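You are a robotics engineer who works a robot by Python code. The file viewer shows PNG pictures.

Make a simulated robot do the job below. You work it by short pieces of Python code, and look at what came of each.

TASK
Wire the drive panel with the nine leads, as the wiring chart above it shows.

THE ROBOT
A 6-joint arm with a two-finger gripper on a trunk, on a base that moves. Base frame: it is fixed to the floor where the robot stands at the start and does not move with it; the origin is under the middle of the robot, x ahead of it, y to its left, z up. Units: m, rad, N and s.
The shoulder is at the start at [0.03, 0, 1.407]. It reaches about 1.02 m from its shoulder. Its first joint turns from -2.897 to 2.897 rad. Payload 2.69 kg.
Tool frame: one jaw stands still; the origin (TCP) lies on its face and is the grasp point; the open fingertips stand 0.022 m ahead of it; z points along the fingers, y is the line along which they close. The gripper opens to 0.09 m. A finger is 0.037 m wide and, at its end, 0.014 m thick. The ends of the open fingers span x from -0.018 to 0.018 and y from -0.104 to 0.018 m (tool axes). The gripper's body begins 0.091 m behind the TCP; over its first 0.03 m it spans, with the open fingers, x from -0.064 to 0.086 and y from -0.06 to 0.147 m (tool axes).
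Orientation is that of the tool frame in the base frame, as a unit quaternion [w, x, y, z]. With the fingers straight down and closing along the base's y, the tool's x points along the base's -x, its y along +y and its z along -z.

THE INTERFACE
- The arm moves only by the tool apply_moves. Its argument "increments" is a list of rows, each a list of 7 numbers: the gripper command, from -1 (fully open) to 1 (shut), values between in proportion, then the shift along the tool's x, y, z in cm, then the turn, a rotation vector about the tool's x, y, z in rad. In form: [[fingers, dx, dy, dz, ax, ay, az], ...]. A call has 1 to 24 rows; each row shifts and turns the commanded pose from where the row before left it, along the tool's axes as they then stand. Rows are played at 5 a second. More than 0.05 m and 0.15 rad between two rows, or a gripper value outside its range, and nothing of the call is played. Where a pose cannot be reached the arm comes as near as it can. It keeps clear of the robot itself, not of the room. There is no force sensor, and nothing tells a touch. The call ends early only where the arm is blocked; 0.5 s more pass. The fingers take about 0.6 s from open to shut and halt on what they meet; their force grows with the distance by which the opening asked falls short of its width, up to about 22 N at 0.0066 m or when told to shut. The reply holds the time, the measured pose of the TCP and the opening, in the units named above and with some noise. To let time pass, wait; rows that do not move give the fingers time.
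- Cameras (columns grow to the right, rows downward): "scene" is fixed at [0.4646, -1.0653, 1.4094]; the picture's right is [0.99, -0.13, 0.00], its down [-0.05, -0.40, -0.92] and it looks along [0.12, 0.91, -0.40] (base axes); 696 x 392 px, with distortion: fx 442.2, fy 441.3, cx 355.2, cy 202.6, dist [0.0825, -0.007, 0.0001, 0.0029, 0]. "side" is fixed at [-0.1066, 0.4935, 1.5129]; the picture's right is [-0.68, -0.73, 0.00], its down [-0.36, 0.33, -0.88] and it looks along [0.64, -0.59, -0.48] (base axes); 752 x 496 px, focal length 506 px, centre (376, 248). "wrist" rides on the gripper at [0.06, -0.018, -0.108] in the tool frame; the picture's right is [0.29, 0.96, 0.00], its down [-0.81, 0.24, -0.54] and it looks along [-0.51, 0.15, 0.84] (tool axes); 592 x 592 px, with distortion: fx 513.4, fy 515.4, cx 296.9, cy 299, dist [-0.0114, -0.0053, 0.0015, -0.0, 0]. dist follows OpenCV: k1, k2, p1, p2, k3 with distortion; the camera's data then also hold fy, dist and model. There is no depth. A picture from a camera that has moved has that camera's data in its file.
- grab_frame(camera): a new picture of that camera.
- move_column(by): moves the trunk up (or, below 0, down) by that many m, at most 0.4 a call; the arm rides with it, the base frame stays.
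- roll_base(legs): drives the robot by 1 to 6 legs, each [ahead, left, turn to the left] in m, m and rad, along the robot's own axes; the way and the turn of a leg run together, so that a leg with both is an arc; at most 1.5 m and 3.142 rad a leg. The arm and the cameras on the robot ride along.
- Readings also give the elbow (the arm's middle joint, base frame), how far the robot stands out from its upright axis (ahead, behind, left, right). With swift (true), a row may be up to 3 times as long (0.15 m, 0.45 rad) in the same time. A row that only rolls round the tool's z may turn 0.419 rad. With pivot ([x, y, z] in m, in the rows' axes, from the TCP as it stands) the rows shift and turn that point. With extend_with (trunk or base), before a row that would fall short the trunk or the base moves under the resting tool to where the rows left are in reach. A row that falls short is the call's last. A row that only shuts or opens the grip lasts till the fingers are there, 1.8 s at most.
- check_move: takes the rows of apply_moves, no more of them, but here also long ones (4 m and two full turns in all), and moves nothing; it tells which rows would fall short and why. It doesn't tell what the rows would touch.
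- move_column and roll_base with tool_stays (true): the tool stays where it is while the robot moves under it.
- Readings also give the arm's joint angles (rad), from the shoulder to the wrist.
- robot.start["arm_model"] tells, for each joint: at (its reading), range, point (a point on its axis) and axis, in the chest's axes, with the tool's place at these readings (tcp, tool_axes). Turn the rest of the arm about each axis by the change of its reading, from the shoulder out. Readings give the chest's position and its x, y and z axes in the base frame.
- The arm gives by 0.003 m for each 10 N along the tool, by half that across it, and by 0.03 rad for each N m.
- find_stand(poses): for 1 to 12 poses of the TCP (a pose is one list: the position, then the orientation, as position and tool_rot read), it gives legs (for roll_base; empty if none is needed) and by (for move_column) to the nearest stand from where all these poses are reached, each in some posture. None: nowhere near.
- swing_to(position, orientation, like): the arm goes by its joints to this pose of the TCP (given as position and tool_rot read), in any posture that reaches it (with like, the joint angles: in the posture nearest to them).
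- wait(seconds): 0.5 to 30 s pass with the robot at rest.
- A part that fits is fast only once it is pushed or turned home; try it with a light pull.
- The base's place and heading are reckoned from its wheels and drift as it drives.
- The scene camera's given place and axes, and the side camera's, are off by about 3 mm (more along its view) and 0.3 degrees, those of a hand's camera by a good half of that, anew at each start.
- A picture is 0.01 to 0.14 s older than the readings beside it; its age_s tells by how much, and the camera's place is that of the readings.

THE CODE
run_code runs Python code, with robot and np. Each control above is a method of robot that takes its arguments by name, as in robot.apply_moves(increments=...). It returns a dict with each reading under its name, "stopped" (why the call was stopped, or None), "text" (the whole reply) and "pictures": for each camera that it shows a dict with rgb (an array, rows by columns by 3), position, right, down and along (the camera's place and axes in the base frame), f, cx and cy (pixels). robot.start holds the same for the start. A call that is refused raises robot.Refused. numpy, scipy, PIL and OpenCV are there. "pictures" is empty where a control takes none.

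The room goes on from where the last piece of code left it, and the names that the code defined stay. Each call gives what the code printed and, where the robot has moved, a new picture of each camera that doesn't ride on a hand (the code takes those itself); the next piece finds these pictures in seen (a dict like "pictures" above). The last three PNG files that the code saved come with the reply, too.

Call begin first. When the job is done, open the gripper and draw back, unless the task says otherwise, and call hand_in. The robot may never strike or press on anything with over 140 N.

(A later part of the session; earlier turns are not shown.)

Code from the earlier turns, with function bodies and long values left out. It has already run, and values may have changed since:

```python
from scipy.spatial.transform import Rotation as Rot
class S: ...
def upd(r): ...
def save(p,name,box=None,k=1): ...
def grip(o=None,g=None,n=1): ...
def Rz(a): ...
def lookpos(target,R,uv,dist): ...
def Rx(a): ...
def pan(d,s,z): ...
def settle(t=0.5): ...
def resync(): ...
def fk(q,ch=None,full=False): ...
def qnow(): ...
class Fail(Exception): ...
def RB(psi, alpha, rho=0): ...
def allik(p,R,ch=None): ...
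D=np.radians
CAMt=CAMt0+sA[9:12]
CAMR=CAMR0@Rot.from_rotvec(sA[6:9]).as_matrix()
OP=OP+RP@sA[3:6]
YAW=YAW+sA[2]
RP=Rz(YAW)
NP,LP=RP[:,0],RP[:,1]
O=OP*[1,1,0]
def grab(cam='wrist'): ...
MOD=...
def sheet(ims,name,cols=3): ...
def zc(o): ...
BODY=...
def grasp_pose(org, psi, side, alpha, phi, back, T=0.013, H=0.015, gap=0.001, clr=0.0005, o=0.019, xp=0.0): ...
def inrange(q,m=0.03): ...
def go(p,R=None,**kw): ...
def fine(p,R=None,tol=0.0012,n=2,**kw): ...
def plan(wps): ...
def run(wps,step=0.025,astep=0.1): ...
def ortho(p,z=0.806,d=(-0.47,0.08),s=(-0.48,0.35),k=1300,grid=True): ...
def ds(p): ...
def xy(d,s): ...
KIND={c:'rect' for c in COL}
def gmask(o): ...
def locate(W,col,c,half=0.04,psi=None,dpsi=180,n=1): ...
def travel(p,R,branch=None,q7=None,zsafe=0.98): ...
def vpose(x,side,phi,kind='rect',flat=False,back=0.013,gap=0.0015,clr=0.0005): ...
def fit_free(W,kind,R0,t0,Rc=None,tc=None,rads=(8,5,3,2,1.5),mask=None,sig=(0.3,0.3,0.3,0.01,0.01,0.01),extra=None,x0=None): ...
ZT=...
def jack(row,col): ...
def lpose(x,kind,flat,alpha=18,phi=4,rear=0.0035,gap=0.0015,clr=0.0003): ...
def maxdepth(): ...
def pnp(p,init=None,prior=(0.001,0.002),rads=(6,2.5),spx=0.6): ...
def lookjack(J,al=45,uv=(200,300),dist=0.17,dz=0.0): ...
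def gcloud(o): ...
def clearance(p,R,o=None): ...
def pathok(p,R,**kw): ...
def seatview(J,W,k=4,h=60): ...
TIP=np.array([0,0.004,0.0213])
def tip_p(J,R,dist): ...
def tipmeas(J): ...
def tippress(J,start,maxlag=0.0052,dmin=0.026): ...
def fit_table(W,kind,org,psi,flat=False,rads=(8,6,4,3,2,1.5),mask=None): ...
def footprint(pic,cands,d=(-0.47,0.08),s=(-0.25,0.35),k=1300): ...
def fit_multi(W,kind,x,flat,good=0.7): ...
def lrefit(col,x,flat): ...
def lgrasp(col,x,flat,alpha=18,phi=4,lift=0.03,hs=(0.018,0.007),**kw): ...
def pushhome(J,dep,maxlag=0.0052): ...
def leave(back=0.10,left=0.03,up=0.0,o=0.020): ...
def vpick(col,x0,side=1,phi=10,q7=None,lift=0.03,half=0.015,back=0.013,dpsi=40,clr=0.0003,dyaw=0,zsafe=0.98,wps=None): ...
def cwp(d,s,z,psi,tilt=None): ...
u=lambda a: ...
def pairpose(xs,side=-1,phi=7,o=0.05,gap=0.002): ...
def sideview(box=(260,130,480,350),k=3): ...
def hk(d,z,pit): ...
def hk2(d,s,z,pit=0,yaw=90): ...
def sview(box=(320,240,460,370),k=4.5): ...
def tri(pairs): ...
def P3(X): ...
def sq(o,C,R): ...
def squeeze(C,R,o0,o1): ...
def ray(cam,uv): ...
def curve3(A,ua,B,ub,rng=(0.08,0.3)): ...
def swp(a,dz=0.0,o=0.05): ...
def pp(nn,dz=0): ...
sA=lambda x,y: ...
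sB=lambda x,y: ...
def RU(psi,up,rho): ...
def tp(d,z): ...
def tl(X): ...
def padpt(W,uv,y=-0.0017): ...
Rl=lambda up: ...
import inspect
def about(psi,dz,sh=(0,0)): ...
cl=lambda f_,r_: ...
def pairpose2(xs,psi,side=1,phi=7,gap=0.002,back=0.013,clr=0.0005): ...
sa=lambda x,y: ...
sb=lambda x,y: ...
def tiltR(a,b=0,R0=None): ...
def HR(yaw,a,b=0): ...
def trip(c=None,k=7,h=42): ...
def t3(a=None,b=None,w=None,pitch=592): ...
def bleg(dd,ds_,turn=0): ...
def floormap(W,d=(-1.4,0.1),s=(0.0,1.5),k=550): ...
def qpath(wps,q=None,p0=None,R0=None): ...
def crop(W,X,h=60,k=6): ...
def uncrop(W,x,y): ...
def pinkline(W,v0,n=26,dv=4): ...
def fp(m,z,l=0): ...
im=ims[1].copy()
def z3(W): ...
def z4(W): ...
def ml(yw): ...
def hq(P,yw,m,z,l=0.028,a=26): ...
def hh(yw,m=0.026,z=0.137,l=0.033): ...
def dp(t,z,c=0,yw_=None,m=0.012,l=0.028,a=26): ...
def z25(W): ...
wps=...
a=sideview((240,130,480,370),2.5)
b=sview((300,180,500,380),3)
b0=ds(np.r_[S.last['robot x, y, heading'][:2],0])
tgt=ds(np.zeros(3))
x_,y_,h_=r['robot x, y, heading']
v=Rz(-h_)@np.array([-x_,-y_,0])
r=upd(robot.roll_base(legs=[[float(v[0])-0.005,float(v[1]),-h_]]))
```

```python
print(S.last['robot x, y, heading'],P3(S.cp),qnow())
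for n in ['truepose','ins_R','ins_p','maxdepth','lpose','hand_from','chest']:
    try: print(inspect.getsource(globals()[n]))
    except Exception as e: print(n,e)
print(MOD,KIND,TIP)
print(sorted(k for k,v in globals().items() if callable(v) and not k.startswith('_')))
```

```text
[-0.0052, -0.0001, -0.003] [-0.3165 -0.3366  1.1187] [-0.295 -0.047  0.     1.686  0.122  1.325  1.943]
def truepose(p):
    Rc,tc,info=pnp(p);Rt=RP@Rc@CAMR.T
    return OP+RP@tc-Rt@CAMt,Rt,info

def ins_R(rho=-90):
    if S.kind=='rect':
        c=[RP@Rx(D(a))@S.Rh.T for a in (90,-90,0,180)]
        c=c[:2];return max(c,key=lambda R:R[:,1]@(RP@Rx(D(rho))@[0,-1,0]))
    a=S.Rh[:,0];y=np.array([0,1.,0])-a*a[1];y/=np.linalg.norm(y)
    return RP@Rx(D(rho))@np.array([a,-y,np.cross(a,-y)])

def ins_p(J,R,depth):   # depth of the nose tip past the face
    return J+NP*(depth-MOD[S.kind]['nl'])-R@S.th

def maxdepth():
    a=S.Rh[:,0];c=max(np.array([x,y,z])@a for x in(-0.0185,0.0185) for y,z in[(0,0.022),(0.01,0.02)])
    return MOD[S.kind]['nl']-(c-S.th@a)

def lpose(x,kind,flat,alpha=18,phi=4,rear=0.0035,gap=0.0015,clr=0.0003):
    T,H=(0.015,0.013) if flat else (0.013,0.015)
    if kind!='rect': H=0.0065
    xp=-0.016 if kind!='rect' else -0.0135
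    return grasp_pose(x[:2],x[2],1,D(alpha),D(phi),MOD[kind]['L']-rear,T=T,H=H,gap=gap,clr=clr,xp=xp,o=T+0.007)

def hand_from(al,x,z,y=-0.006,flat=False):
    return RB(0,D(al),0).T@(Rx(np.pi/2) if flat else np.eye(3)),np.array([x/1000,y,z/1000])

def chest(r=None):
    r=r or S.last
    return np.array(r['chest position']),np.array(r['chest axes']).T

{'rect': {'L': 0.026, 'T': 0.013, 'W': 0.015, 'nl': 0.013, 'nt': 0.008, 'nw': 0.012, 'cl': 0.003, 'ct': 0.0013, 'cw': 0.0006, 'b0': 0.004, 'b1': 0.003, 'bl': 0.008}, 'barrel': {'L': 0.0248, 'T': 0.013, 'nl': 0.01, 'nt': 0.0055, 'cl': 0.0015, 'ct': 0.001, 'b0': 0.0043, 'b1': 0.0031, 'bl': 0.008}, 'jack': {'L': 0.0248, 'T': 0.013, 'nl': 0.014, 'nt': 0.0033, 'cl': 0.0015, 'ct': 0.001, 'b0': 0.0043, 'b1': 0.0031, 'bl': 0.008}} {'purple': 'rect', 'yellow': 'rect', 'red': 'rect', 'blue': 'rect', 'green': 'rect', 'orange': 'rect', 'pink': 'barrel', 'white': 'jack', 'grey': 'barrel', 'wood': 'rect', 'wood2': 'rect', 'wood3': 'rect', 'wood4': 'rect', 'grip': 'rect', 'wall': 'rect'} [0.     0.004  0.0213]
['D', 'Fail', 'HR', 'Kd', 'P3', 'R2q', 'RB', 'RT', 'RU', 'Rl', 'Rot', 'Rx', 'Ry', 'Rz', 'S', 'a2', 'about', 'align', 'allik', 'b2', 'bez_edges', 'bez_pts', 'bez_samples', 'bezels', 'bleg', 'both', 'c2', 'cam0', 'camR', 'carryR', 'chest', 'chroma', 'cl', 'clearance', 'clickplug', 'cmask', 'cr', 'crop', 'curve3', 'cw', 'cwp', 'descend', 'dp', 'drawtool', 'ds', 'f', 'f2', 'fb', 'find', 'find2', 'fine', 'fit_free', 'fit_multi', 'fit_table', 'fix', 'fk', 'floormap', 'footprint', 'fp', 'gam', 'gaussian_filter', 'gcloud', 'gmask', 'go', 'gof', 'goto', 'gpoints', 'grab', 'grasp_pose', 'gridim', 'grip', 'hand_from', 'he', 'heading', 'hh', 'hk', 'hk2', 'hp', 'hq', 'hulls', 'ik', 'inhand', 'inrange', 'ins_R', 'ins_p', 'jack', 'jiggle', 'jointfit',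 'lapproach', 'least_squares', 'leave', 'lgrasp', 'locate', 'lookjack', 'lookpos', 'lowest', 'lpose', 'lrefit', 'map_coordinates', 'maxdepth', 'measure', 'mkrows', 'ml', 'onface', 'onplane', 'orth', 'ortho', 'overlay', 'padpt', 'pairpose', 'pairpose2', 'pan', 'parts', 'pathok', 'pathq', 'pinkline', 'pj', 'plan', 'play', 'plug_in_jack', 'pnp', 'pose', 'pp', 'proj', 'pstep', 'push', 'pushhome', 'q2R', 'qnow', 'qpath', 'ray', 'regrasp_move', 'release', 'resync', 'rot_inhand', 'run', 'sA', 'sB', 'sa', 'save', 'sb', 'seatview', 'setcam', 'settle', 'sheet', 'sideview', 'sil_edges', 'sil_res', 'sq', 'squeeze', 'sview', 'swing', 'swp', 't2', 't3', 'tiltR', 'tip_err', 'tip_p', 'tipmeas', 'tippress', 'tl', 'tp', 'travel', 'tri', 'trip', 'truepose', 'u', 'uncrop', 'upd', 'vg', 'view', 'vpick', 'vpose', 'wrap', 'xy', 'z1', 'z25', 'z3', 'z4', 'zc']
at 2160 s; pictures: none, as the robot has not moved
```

```python
wps=[(pan(-0.28,-0.3,1.08),HR(-50,5)),(pan(-0.22,-0.28,1.05),HR(20,0)),(pan(-0.14,-0.22,1.0),HR(83,0)),(pan(-0.07,-0.185,0.96),HR(83,0))]
w2=[(pan(-0.07,-0.15,0.92),HR(83,0)),(pan(-0.07,-0.115,0.86),HR(83,0)),(pan(-0.07,-0.10,0.835),HR(83,0))]
qpath(wps+w2);print([clearance(p,R) for p,R in wps+w2])
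run(wps,step=0.02,astep=0.1);run(w2,step=0.008);settle()
W=grab();sheet([W['rgb'],sideview((330,170,480,320),3.9),sview((220,250,370,400),3.9)],'a.png')
```

```text
True [-0.28 -0.3   1.08] [-0.18  0.12  0.    1.59  0.15  1.4   0.76] elbow [-0.66 -0.26  1.33] wrist [-0.28 -0.26  1.32]
True [-0.22 -0.28  1.05] [-0.16  0.32  0.    1.4   0.11  1.47 -0.48] elbow [-0.58 -0.25  1.3 ] wrist [-0.21 -0.25  1.29]
True [-0.14 -0.22  1.  ] [-0.11  0.6   0.    1.09 -0.    1.57 -1.62] elbow [-0.49 -0.24  1.24] wrist [-0.11 -0.22  1.24]
True [-0.07  -0.185  0.96 ] [-0.07  0.88  0.    0.71 -0.01  1.68 -1.67] elbow [-0.41 -0.22  1.16] wrist [-0.04 -0.18  1.2 ]
True [-0.07 -0.15  0.92] [-0.02  0.89  0.    0.79 -0.01  1.58 -1.71] elbow [-0.41 -0.21  1.16] wrist [-0.04 -0.15  1.16]
True [-0.07  -0.115  0.86 ] [ 0.03  0.93  0.    0.87 -0.02  1.46 -1.76] elbow [-0.41 -0.19  1.14] wrist [-0.04 -0.11  1.1 ]
True [-0.07  -0.1    0.835] [ 0.05  0.95  0.    0.89 -0.02  1.42 -1.78] elbow [-0.4  -0.18  1.13] wrist [-0.04 -0.1   1.07]
[(np.float64(0.06438402252623839), 'shelf'), (np.float64(0.05867226659127801), 'shelf'), (np.float64(0.10721230534985948), 'shelf'), (np.float64(0.06248107515843786), 'wall'), (np.float64(0.04483020810649236), 'upper'), (np.float64(0.02556497591008406), 'upper'), (np.float64(0.013163984663890793), 'table')]
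at 2178 s; pictures: scene, side, a.png
```

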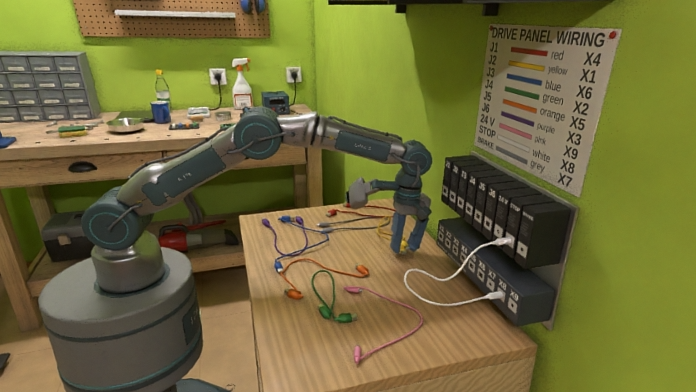

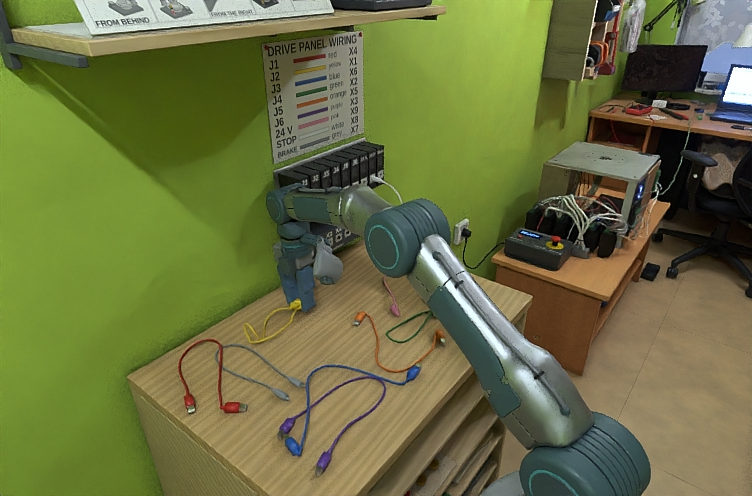

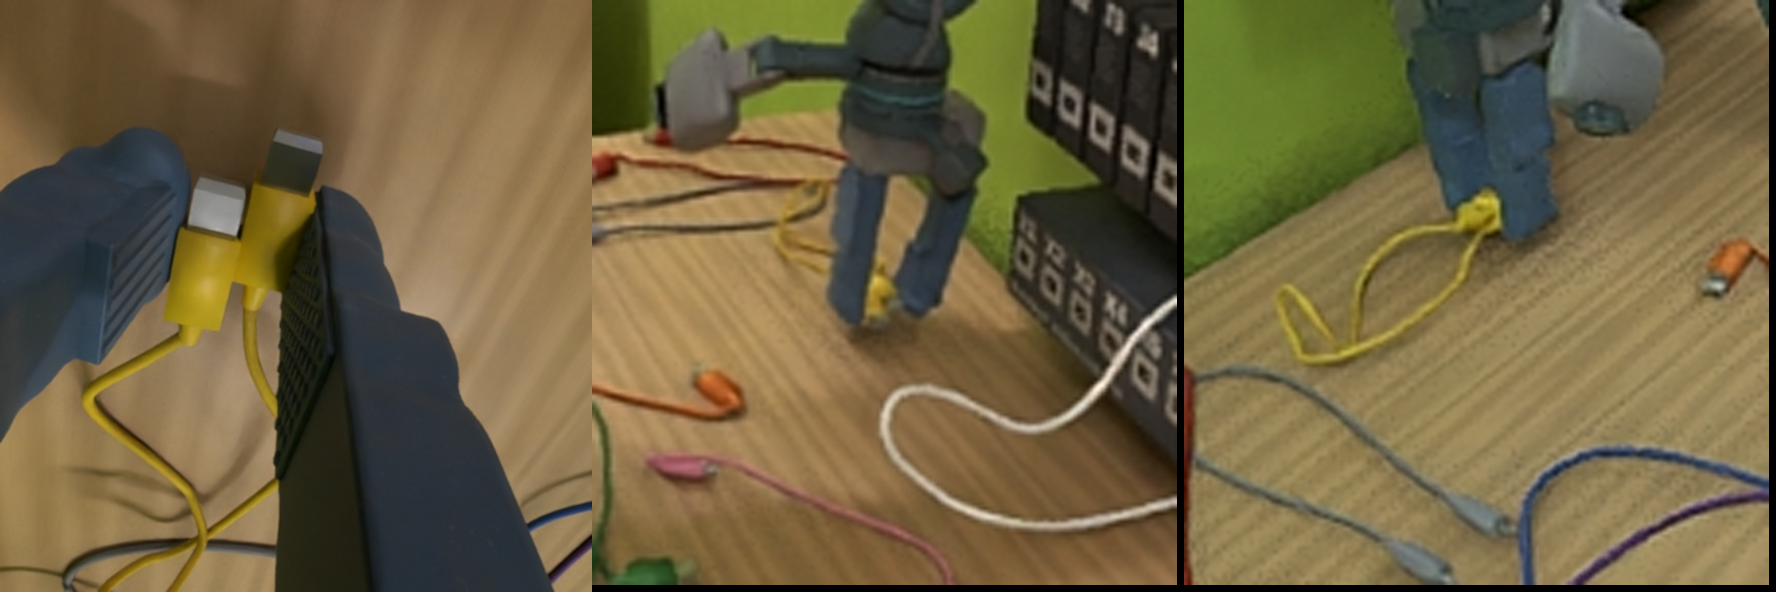

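```python
go(pan(-0.07,-0.10,0.8255),step=0.004);settle();grip(0.06,n=3)
run([(S.cp+[0,0,0.05],S.cR),(pan(-0.15,-0.10,0.98),S.cR)],step=0.015);settle()
b=sview((220,250,370,400),3.9)
r=upd(robot.move_column(by=0.075));resync();print(r['chest position'],P3(S.cp))
R=RB(YAW,D(25),0);p=pan(-0.2,0.10,1.02);grip(0.085)
wps=[(pan(-0.25,-0.05,1.05),HR(150,0)),(pan(-0.25,0.0,1.05),RB(YAW,D(80),0)),(p,R)]
qpath(wps)
save(b,'a.png')
```

```text
[-0.0019, -0.0001, 1.0053] [-0.148  -0.0979  1.0552]
False [-0.25 -0.05  1.05] [ 0.17  0.34  0.    1.57 -0.13  1.24 -3.03] elbow [-0.58 -0.2   1.37] wrist [-0.24 -0.08  1.29]
False [-0.25 -0.    1.05] [ 0.34  0.3   0.    1.63  0.1   1.05 -3.69] elbow [-0.61 -0.18  1.38] wrist [-0.29 -0.    1.28]
False [-0.2   0.1   1.02] [ 0.65  0.41  0.    1.97  1.8   0.75 -5.44] elbow [-0.61 -0.11  1.36] wrist [-0.42  0.1   1.12]
at 2189 s; pictures: scene, side, a.png
```

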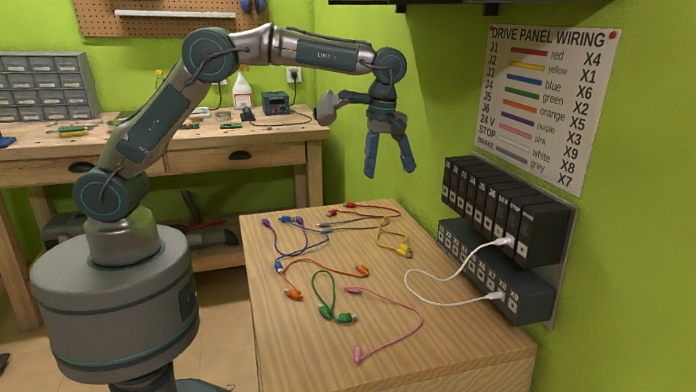

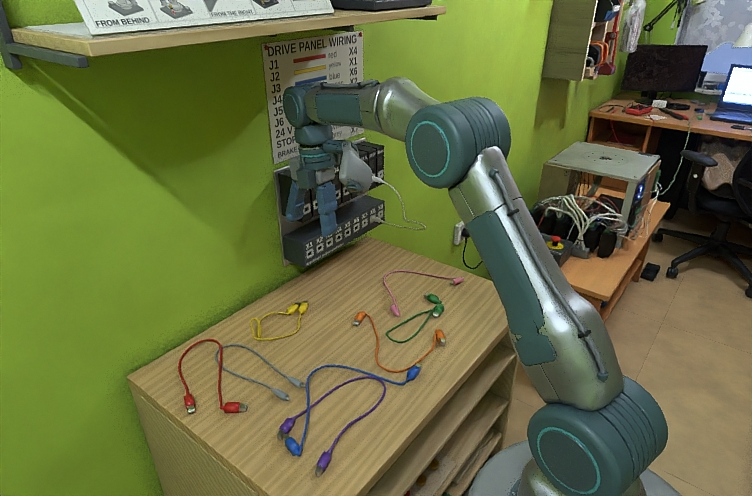

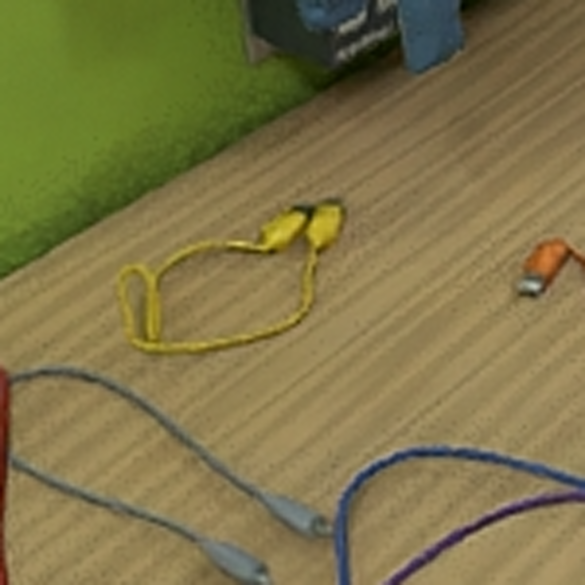

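```python
R=RB(YAW,D(25),0);p=pan(-0.22,0.08,1.02)
wps=[(pan(-0.25,-0.05,1.05),HR(0,0)),(pan(-0.25,-0.02,1.05),HR(-90,0)),(pan(-0.25,0.05,1.05),RB(YAW,D(70),0)),(p,R)]
qpath(wps);run(wps,step=0.03,astep=0.14);settle();settle()
def reg(W):
    Rc,tc,info=pnp(W,prior=(0.01,0.01),rads=(14,8,4,2.5));Rt=RP@Rc@CAMR.T;t=OP+RP@tc-Rt@CAMt
    dR=W['R']@Rt.T;rv=Rot.from_matrix(dR).as_rotvec();J=jack(0.5,4);dJ=W['tcp']+dR@(J-t)-J
    print('n',info['n'],'rms %.2f'%info['rms'],'panel shift (d,left,up) mm',(dJ@RP*1000).round(1),'rot mrad',(rv*1000).round(1));return dJ,rv
W=grab();r1=reg(W);ims=[W['rgb']]
for p,R in[(pan(-0.12,0.02,0.97),RB(YAW,D(10),0)),(pan(-0.13,0.12,1.02),RB(YAW,D(30),D(-40)))]:
    run([(p,R)],step=0.03);settle();settle();W=grab();reg(W);ims.append(W['rgb'])
sheet(ims,'a.png')
```

```text
True [-0.25 -0.05  1.05] [ 0.27  0.37  0.    1.52  0.11  1.31 -0.58] elbow [-0.58 -0.18  1.37] wrist [-0.25 -0.02  1.29]
True [-0.25 -0.02  1.05] [0.3  0.31 0.   1.62 0.08 1.11 0.95] elbow [-0.6  -0.18  1.38] wrist [-0.28 -0.02  1.29]
True [-0.25  0.05  1.05] [0.47 0.29 0.   1.68 0.26 0.9  2.38] elbow [-0.62 -0.16  1.38] wrist [-0.33  0.05  1.27]
True [-0.22  0.08  1.02] [0.65 0.35 0.   2.06 1.84 0.76 0.79] elbow [-0.63 -0.12  1.37] wrist [-0.44  0.08  1.12]
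n 219 rms 0.11 panel shift (d,left,up) mm [2.8 8.8 1. ] rot mrad [ 0.8 -5.2  9. ]
n 41 rms 0.22 panel shift (d,left,up) mm [ 2.2 -7.8  1. ] rot mrad [-0.6 -7.7  7. ]
n 213 rms 0.19 panel shift (d,left,up) mm [2.5 9.9 0.4] rot mrad [ 0.5 -1.6 10.2]
at 2206 s; pictures: scene, side, a.png
```

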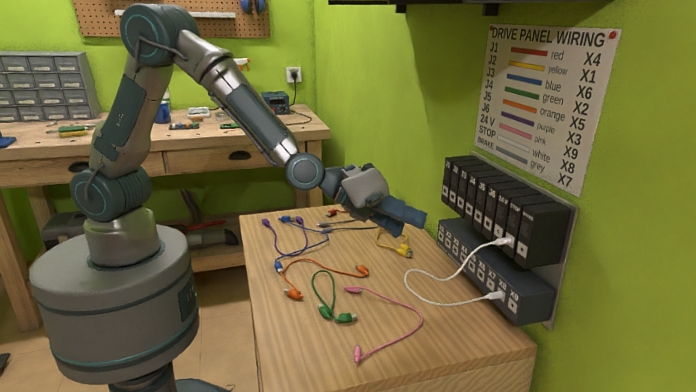

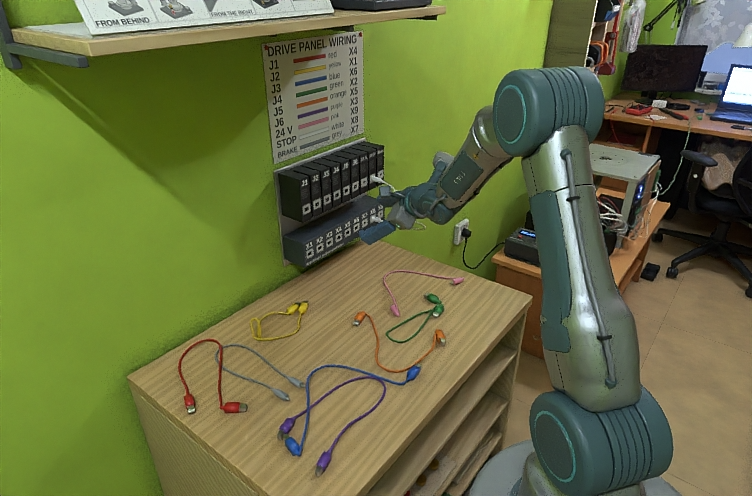

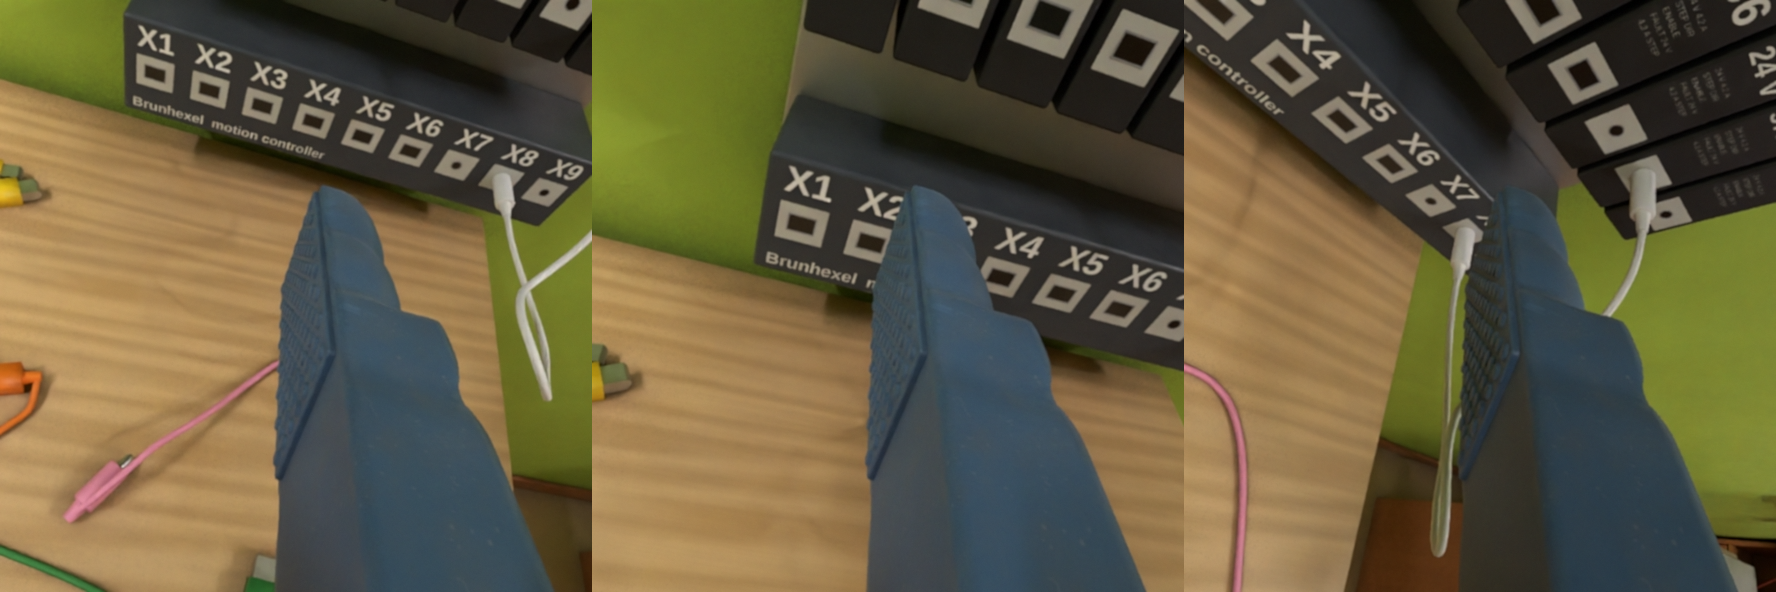

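```python
S.old=dict(O=O.copy(),OP=OP.copy(),YAW=YAW);S.TR=np.eye(3);S.Tt=np.zeros(3)
def rereg(dJ,dyaw,J=None):
    global O,OP,YAW,NP,LP,RP
    J=jack(0.5,4) if J is None else J;Q=Rz(dyaw);t=J+np.r_[dJ[:2],0]-Q@J
    O=Q@O+t;OP=Q@OP+t;YAW+=dyaw;RP=Rz(YAW);NP=RP[:,0].copy();LP=RP[:,1].copy();S.TR=Q@S.TR;S.Tt=Q@S.Tt+t
rereg(RP@np.array([0.0026,0.0093,0]),0.0095)
_grab0=grab
def grab(cam='wrist'):
    p=_grab0(cam)
    if cam!='wrist':
        p['position']=S.TR@np.array(p['position'])+S.Tt
        for k_ in('right','down','along'): p[k_]=S.TR@np.array(p[k_])
    return p
reg(grab())
for p,R in[(pan(-0.10,0.08,0.93),RB(YAW,D(10),D(-90))),(pan(-0.10,0.10,1.05),RB(YAW,D(10),D(-90))),(pan(-0.12,0.02,0.97),RB(YAW,D(10),0))]:
    run([(p,R)],step=0.03);settle();settle();W=grab();reg(W)
A=grab('scene');B=grab('side');sheet([ortho(A),ortho(B)],'a.png',1)
```

```text
n 213 rms 0.19 panel shift (d,left,up) mm [-0.1  0.6  0.3] rot mrad [ 0.5 -1.7  0.8]
n 238 rms 0.14 panel shift (d,left,up) mm [-0.1 -0.5 -0.1] rot mrad [ 0.1  1.2 -1.8]
n 139 rms 0.21 panel shift (d,left,up) mm [-0.1  0.4  0.1] rot mrad [-1.1  4.   3.4]
n 160 rms 0.14 panel shift (d,left,up) mm [ 0.2  0.5 -0.2] rot mrad [ 0.9 -4.9 -0.8]
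at 2216 s; pictures: scene, side, a.png
```

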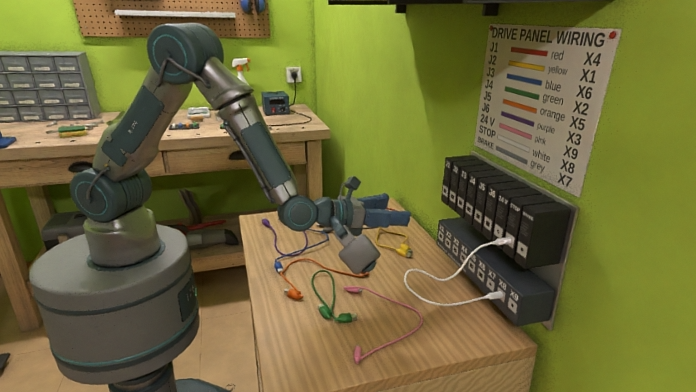

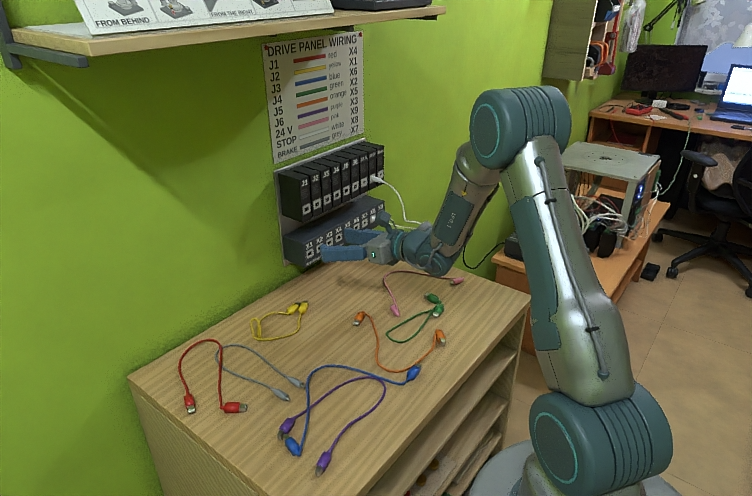

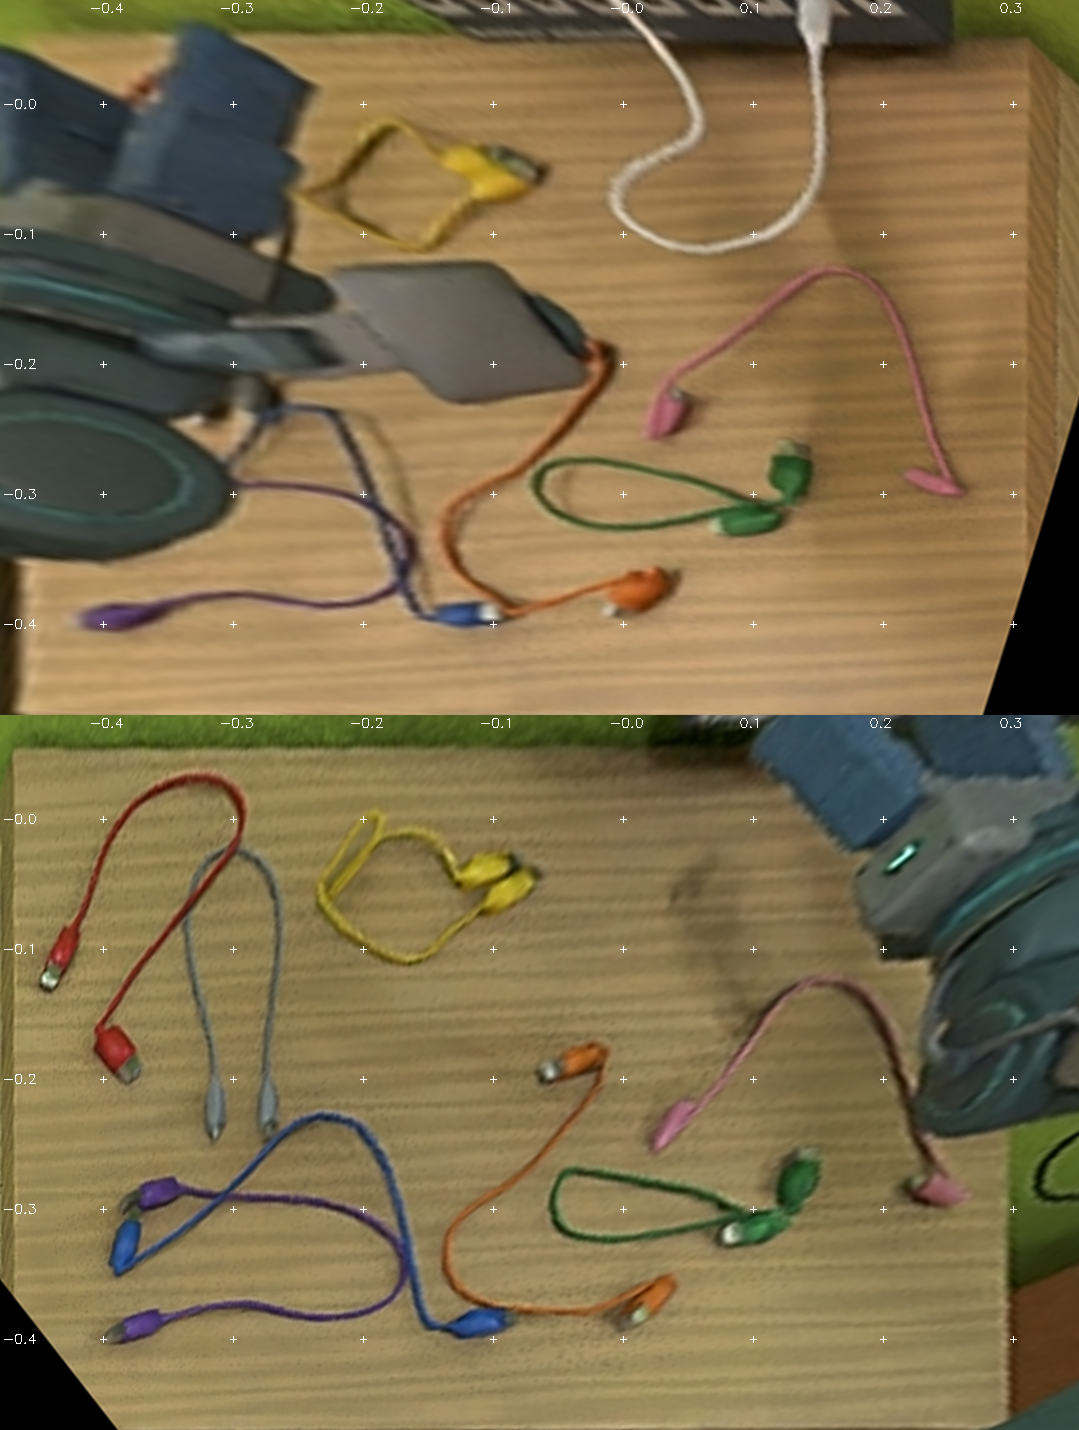

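```python
def ppose(x,kind,flat,be=-58,phi=2,rear=0.0045,gap=0.0015,clr=0.0005):
    T,H=(0.015,0.013) if flat else (0.013,0.015)
    hc=H/2
    if kind!='rect': H=0.0065;hc=0.0065
    b=D(abs(be));xp=(0.0185-((0.022-zc(T))*np.sin(b)-(hc-clr))/np.cos(b))*(-np.sign(be))
    return grasp_pose(x[:2],x[2],1 if be>0 else -1,D(be if be>0 else 180+be),D(phi),MOD[kind]['L']-rear,T=T,H=H,gap=gap,clr=clr,xp=xp,o=T+0.007)
x0=np.r_[xy(-0.287,0.228),YAW+D(75)]
pg,Rg=ppose(x0,'barrel',False);print(P3(pg),[q.round(2) for q in allik(pg,Rg)],qnow())
print(((BODY@Rg[2]+pg[2]-ZT)*1000).round())
grip(0.04);run([(pan(-0.25,0.05,1.03),S.cR)],step=0.03)
travel(pg+[0,0,0.05],Rg,branch=1,zsafe=1.03);settle();W=grab();print(qnow())
x,fl,im=locate(W,'pink',x0[:2]-0.013*u(x0[2]),0.015,x0[2],40)[0];sheet([im,W['rgb']],'a.png')
```

```text
[-0.2997  0.2475  0.8289] [array([ 0.8 ,  1.17,  0.  ,  0.77, -2.75, -1.61,  0.8 ]), array([ 0.8 ,  1.17,  0.  ,  0.77,  0.39,  1.61, -2.34])] [0.422 0.585 0.    2.054 2.426 0.99  0.325]
[128. 129. 118.  90. 188. 189. 164. 124. 125.  76.  66.  66.  65.]
Traceback (most recent call last):
  File "code263", line 11, in <module>
    travel(pg+[0,0,0.05],Rg,branch=1,zsafe=1.03);settle();W=grab();print(qnow())
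    ~~~~~~^^^^^^^^^^^^^^^^^^^^^^^^^^^^^^^^^^^^^^
  File "code38", line 10, in travel
    if not sol: raise Fail('no posture %s'%allik(p,R))
                ^^^^^^^^^^^^^^^^^^^^^^^^^^^^^^^^^^^^^^
Fail: no posture [array([ 0.7998,  1.1167,  0.    ,  0.7449, -2.7463, -1.6816,  0.8319]), array([ 0.7998,  1.1167,  0.    ,  0.7449,  0.3953,  1.6816, -2.3097])]
at 2218 s; pictures: scene, side
```

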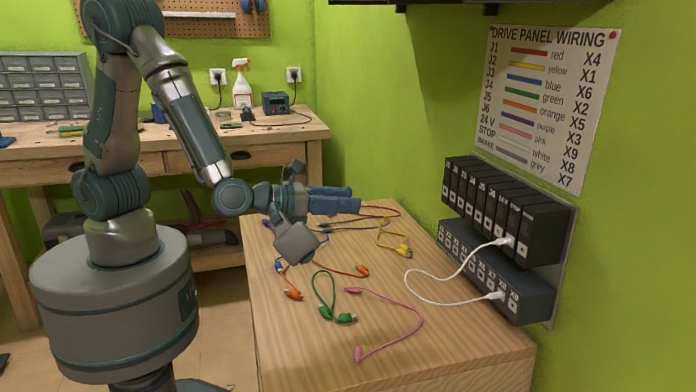

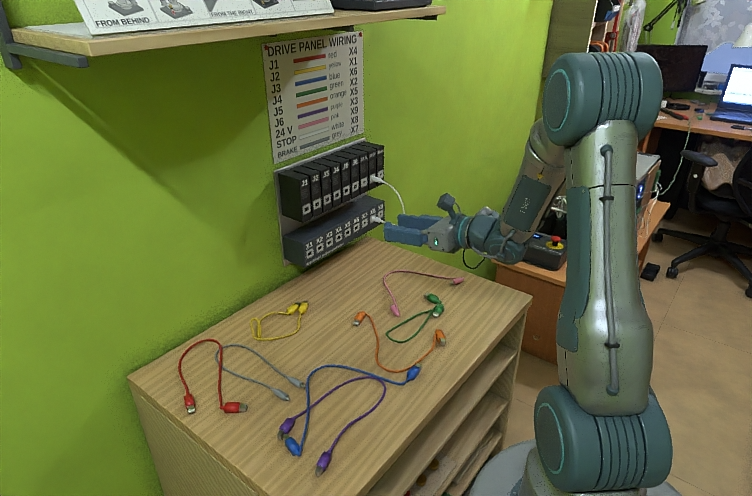

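```python
def gplan(pts,R,q1=None,n=24,branch=1,pick=None):
    # straight tool path through pts; orientation from joint interpolation to posture q1 (turning done on the middle legs)
    pts=[np.array(p,float) for p in pts];q0=qnow()
    c=[q for q in allik(pts[-1],R) if inrange(q,0.025) and (branch is None or q[5]*branch>0)] if q1 is None else [q1]
    c+=[q+np.array([0,0,0,0,0,0,k_*2*np.pi]) for q in c for k_ in(-1,1) if inrange(q+np.array([0,0,0,0,0,0,k_*2*np.pi]),0.025)]
    if not c: raise Fail('no posture %s'%allik(pts[-1],R))
    q1=min(c,key=pick or(lambda q:np.abs(q-q0).sum()))
    P=np.array([S.cp]+pts);L=np.r_[0,np.cumsum(np.linalg.norm(np.diff(P,axis=0),axis=1)+1e-4)];L/=L[-1]
    ts=np.unique(np.r_[np.linspace(0,1,n+1)[1:],L[1:]]);E0=fk(q0)[1].T@S.cR;E1=fk(q1)[1].T@R;wps=[]
    for t in ts:
        Rq=fk(q0+(q1-q0)*t)[1]@Rot.from_rotvec((1-t)*Rot.from_matrix(E0).as_rotvec()+t*Rot.from_matrix(E1).as_rotvec()).as_matrix()
        wps.append((np.array([np.interp(t,L,P[:,i]) for i in range(3)]),Rq))
    ok,q=plan(wps)
    return ok and np.abs(q-q1).max()<0.1,wps,q
def glide(pts,R,step=0.03,astep=0.14,**kw):
    ok,wps,q=gplan(pts,R,**kw)
    if not ok: raise Fail('glide not ok %s'%q.round(2))
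    run(wps,step=step,astep=astep)
def minclear(wps): return min((round(clearance(p,R)[0],3),clearance(p,R)[1]) for p,R in wps)
pa=pg+[0,0,0.05]
ok,wps,q=gplan([pan(-0.31,0.10,1.02),pan(-0.33,0.2,0.97)],Rg);print(ok,q.round(2),minclear(wps))
glide([pan(-0.31,0.10,1.02),pan(-0.33,0.2,0.97)],Rg);go(pa,step=0.02);settle();W=grab();print(qnow())
x,fl,im=locate(W,'pink',x0[:2]-0.013*u(x0[2]),0.015,x0[2],40)[0];sheet([im,W['rgb']],'a.png')
```

```text
True [ 0.8   0.84  0.    1.05  0.4   1.66 -2.32] (np.float64(0.142), 'table')
[ 0.798  1.07   0.     0.824  0.394  1.642 -2.321]
pink score 1.27 ds [-0.2845  0.2266] psi 79.7 up [(58, 0.53)]
at 2231 s; pictures: scene, side, a.png
```

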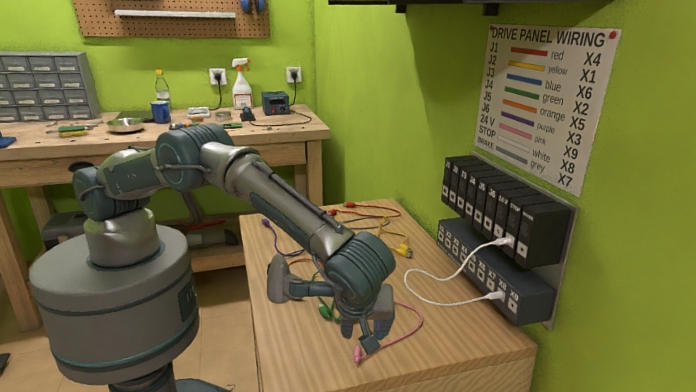

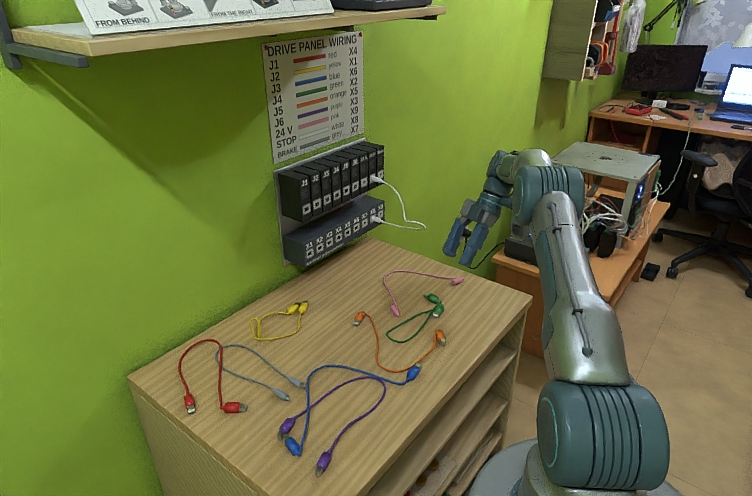

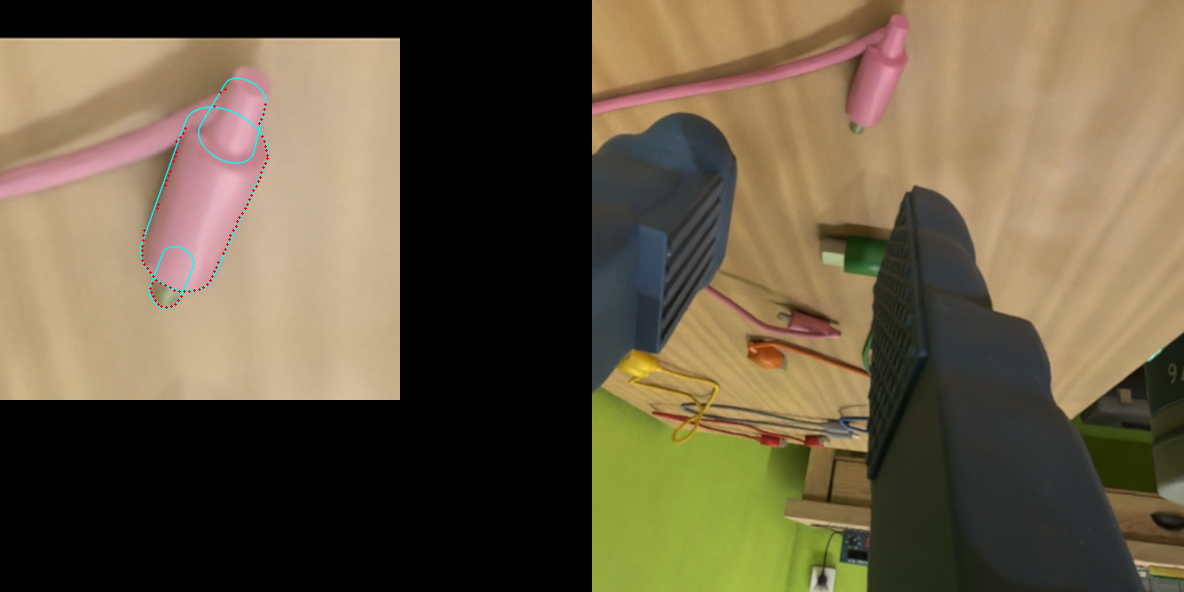

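```python
def inhand2(sig,W=None):
    W=W or grab();S.W=W
    if S.kind!='rect': sig=(1e-3,)+tuple(sig[1:])
    Rh,th,qq,im=fit_free(W,S.kind,S.Rh,S.th,CAMR,CAMt,sig=sig,mask=gmask(W['opening']));S.Rh,S.th=Rh,th;S.qq=qq
    say(qq);return im
def beta(): return np.degrees(np.arctan2(S.Rh[0,0],S.Rh[2,0]))
def say(qq=''):
    a=S.Rh[:,0];print('in hand',qq,'front',(S.th*1000).round(1),'beta %.1f side %.1f roll %.1f'%(beta(),np.degrees(np.arcsin(a[1])),np.degrees(np.arcsin(min(S.Rh[1,1:],key=abs)))),'open',S.last['opening'],'maxdepth %.1f'%(maxdepth()*1000))
def pgrasp(col,x,flat,be=-58,lift=0.03,hs=(0.02,0.008),**kw):
    kind=KIND[col];pf=lambda x:ppose(x,kind,flat,be,**kw);pg,Rg=pf(x)
    if hs: grip(0.023 if flat else 0.021)
    for h in hs:
        fine(pg+[0,0,h],Rg,n=1,step=0.01)
        for j in range(3):
            W,x,qq=lrefit(col,x,flat);pg2,Rg=pf(x);mv=np.hypot(*(pg2-pg)[:2]);pg=pg2
            print(' h',h,qq,'moved %.1f'%(mv*1000),'psi %.1f'%np.degrees(x[2]))
            if mv<0.003: break
            fine(pg+[0,0,h],Rg,n=1,step=0.008)
    for i in range(4):
        if i or not hs: W,x,qq=lrefit(col,x,flat)
        pg2,Rg2=pf(x)
        e=pg2-W['tcp'];print(' refit',qq,'need',(e*1000).round(1),'dpsi %.1f'%np.degrees(Rot.from_matrix(Rg2@Rg.T).as_rotvec()[2]))
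        if i>0 and np.hypot(*e[:2])<0.0013: break
        if i==3: break
        go(S.cp+e*[1,1,1 if i==0 else 0],Rg2,step=0.005);Rg=Rg2;settle()
    if e[2]<-0.0025: raise Fail('descent blocked')
    im0=S.im;o=grip(g=1,n=2);pm,Rm=W['tcp'],W['R']
    S.held=dict(col=col,x=x,p=S.cp.copy(),R=S.cR.copy())
    Rh0=Rm.T@Rz(x[2])@(Rx(np.pi/2) if flat else np.eye(3));th0=Rm.T@(np.r_[x[:2],ZT+(0.0075 if kind=='rect' and not flat else 0.0065)]-pm)
    th0[1]=-0.0070 if flat else -0.0061
    a=Rh0[:,0]*[1,0,1];a/=np.linalg.norm(a);k_=1 if not flat else 2;y=np.array([0,np.sign(Rh0[1,k_] if abs(Rh0[1,k_])>0.5 else Rh0[1,1]),0.]);Rh0=np.c_[a,y,np.cross(a,y)] if abs(Rh0[1,1])>0.5 else np.c_[a,np.cross([0,np.sign(Rh0[1,2]),0],a),[0,np.sign(Rh0[1,2]),0]]
    S.Rh,S.th,S.kind,S.flat=Rh0,th0,kind,flat;say('expected')
    go(S.cp+[0,0,lift],step=0.01);settle();print('opening',o,S.last['opening'],'q',qnow().round(2))
    im=inhand2((0.05,0.05,0.05,0.0015,0.0007,0.0015));sheet([im0,im,S.W['rgb'][100:520,80:500]],'a.png')
    if S.last['opening']<0.009: raise Fail('bad grip')
pgrasp('pink',x,fl)
```

```text
h 0.02 (73, 0.72) moved 2.4 psi 79.6
 h 0.008 (73, 0.73) moved 1.0 psi 79.5
 refit (73, 0.73) need [ 0.8 -1.6 -8.6] dpsi 0.0
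 refit (68, 0.71) need [ 0.4 -0.5  1.4] dpsi 0.5
in hand expected front [-7.5 -6.1 29.2] beta -58.1 side 0.0 roll 0.0 open 0.0 maxdepth 4.5
opening 0.0 0.0 q [ 0.8   1.07  0.    0.89  0.43  1.55 -2.27]
in hand (5, 0.42) front [-7.4 -5.7 28.9] beta -58.6 side -0.5 roll 0.0 open 0.0 maxdepth 4.2
Traceback (most recent call last):
  File "code265", line 36, in <module>
    pgrasp('pink',x,fl)
    ~~~~~~^^^^^^^^^^^^^
  File "code265", line 35, in pgrasp
    if S.last['opening']<0.009: raise Fail('bad grip')
                                ^^^^^^^^^^^^^^^^^^^^^^
Fail: bad grip
at 2241 s; pictures: scene, side, a.png
```

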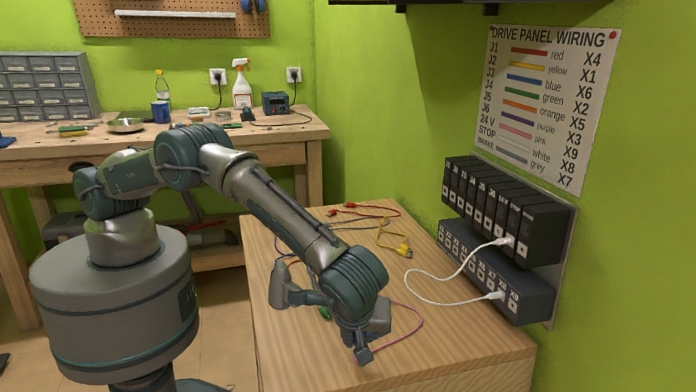

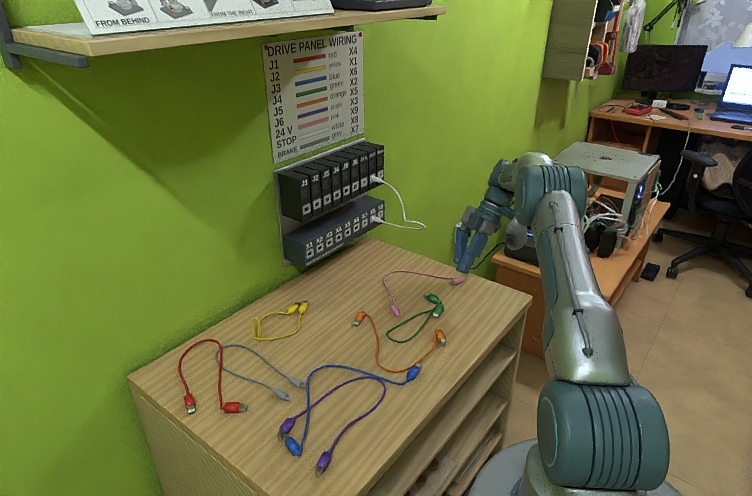

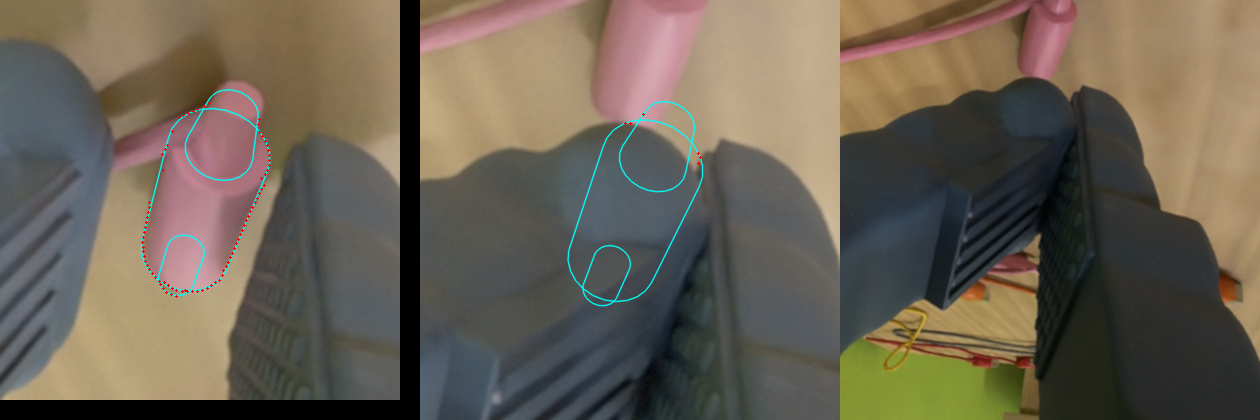

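```python
grip(0.085);go(S.cp+[0,0,0.08],step=0.02)
R=RB(YAW,D(65),0);p=lookpos(pan(-0.24,0.05,0.806),R,(170,280),0.27)
glide([pan(-0.3,0.12,1.0),p],R);settle();W=grab();S.W=W;print(qnow())
x0=np.r_[xy(-0.225,0.04),YAW-D(30)]
x,fl,im=locate(W,'pink',xy(-0.238,0.033),0.02,x0[2],50)[0]
pg,Rg=lpose(x,'barrel',False,18,4)
sheet([im,W['rgb'],footprint(W,[(pg,Rg)],d=(-0.47,-0.05),s=(-0.15,0.3))],'a.png');print([q.round(2) for q in allik(pg,Rg)])
```

```text
[0.49  0.463 0.    1.714 0.436 0.658 2.168]
pink score 1.22 ds [-0.2255  0.0422] psi -23.8 up [(52, 0.58)]
[array([ 0.29,  0.76,  0.  ,  2.36,  0.14, -1.24,  3.07]), array([ 0.29,  0.76,  0.  ,  2.36, -3.  ,  1.24, -0.07])]
at 2255 s; pictures: scene, side, a.png
```

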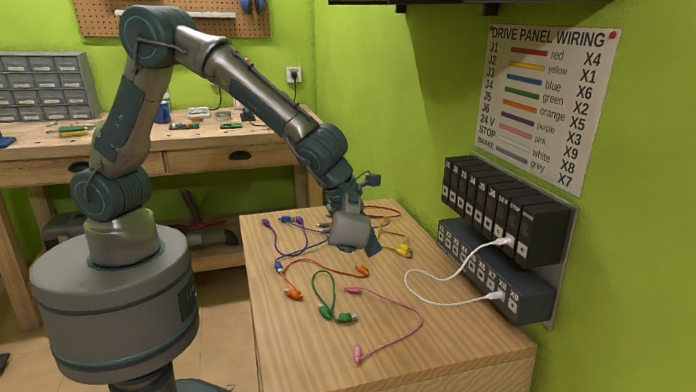

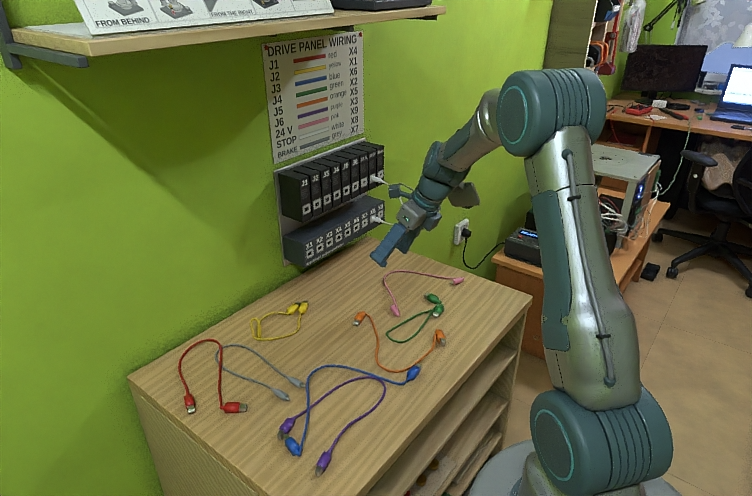

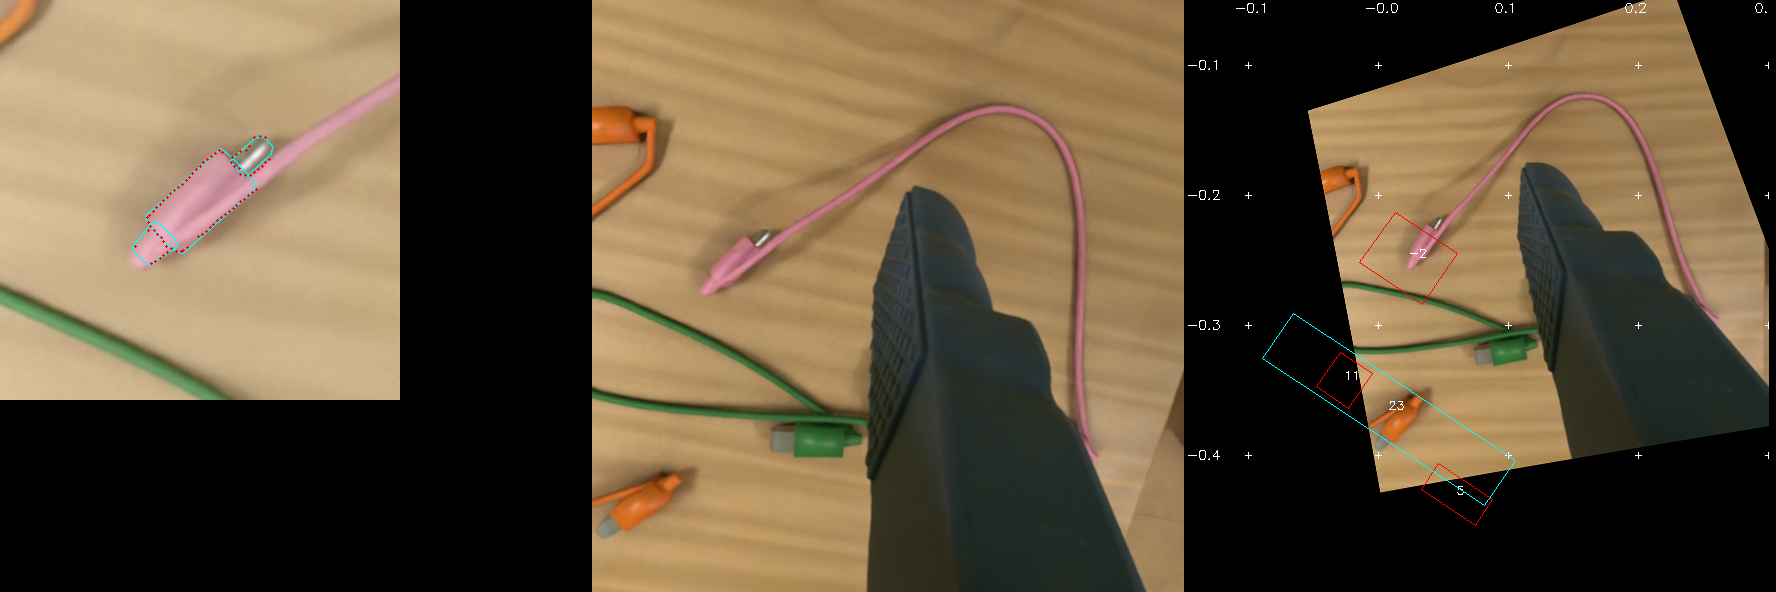

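```python
xA=np.r_[xy(-0.2845,0.2266),D(79.6)]
for phi in(10,16):
    pg,Rg=vpose(xA,-1,phi,'barrel');X=Rg.T@(np.r_[xA[:2]-0.013*u(xA[2]),ZT+0.0065]-pg);print(phi,(X*1000).round(1),[q.round(2) for q in allik(pg,Rg)])
pg,Rg=vpose(xA,-1,16,'barrel');grip(0.04)
ok,wps,q=gplan([pan(-0.28,0.15,0.98),pg+[0,0,0.08]],Rg);print(ok,q,minclear(wps))
vpick('pink',xA,side=-1,phi=16,wps=wps,half=0.008,dpsi=20)
```

```text
10 [ 0.  -8.  14.5] [array([ 0.62,  0.97,  0.  ,  1.1 ,  3.06, -1.23,  1.16]), array([ 0.62,  0.97,  0.  ,  1.1 , -0.08,  1.23, -1.98])]
16 [ 0.  -8.  14.3] [array([ 0.61,  1.05,  0.  ,  0.96,  3.03, -1.39,  1.18]), array([ 0.61,  1.05,  0.  ,  0.96, -0.12,  1.39, -1.96])]
True [ 0.6059  0.9742  0.      0.8895 -0.1134  1.533  -1.9793] (np.float64(0.076), 'table')
pink score 1.24 ds [-0.2838  0.2253] psi 80.0 up [(62, 0.55)]
descend [0.6 1.2 3.7]
opening 0.0002 0.0002 q [ 0.6   0.99  0.    0.99 -0.12  1.41 -1.96]
Traceback (most recent call last):
  File "code267", line 6, in <module>
    vpick('pink',xA,side=-1,phi=16,wps=wps,half=0.008,dpsi=20)
    ~~~~~^^^^^^^^^^^^^^^^^^^^^^^^^^^^^^^^^^^^^^^^^^^^^^^^^^^^^
  File "code117", line 15, in vpick
    if S.last['opening']<0.006: raise Fail('empty')
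                                ^^^^^^^^^^^^^^^^^^^
Fail: empty
at 2276 s; pictures: scene, side, a.png
```

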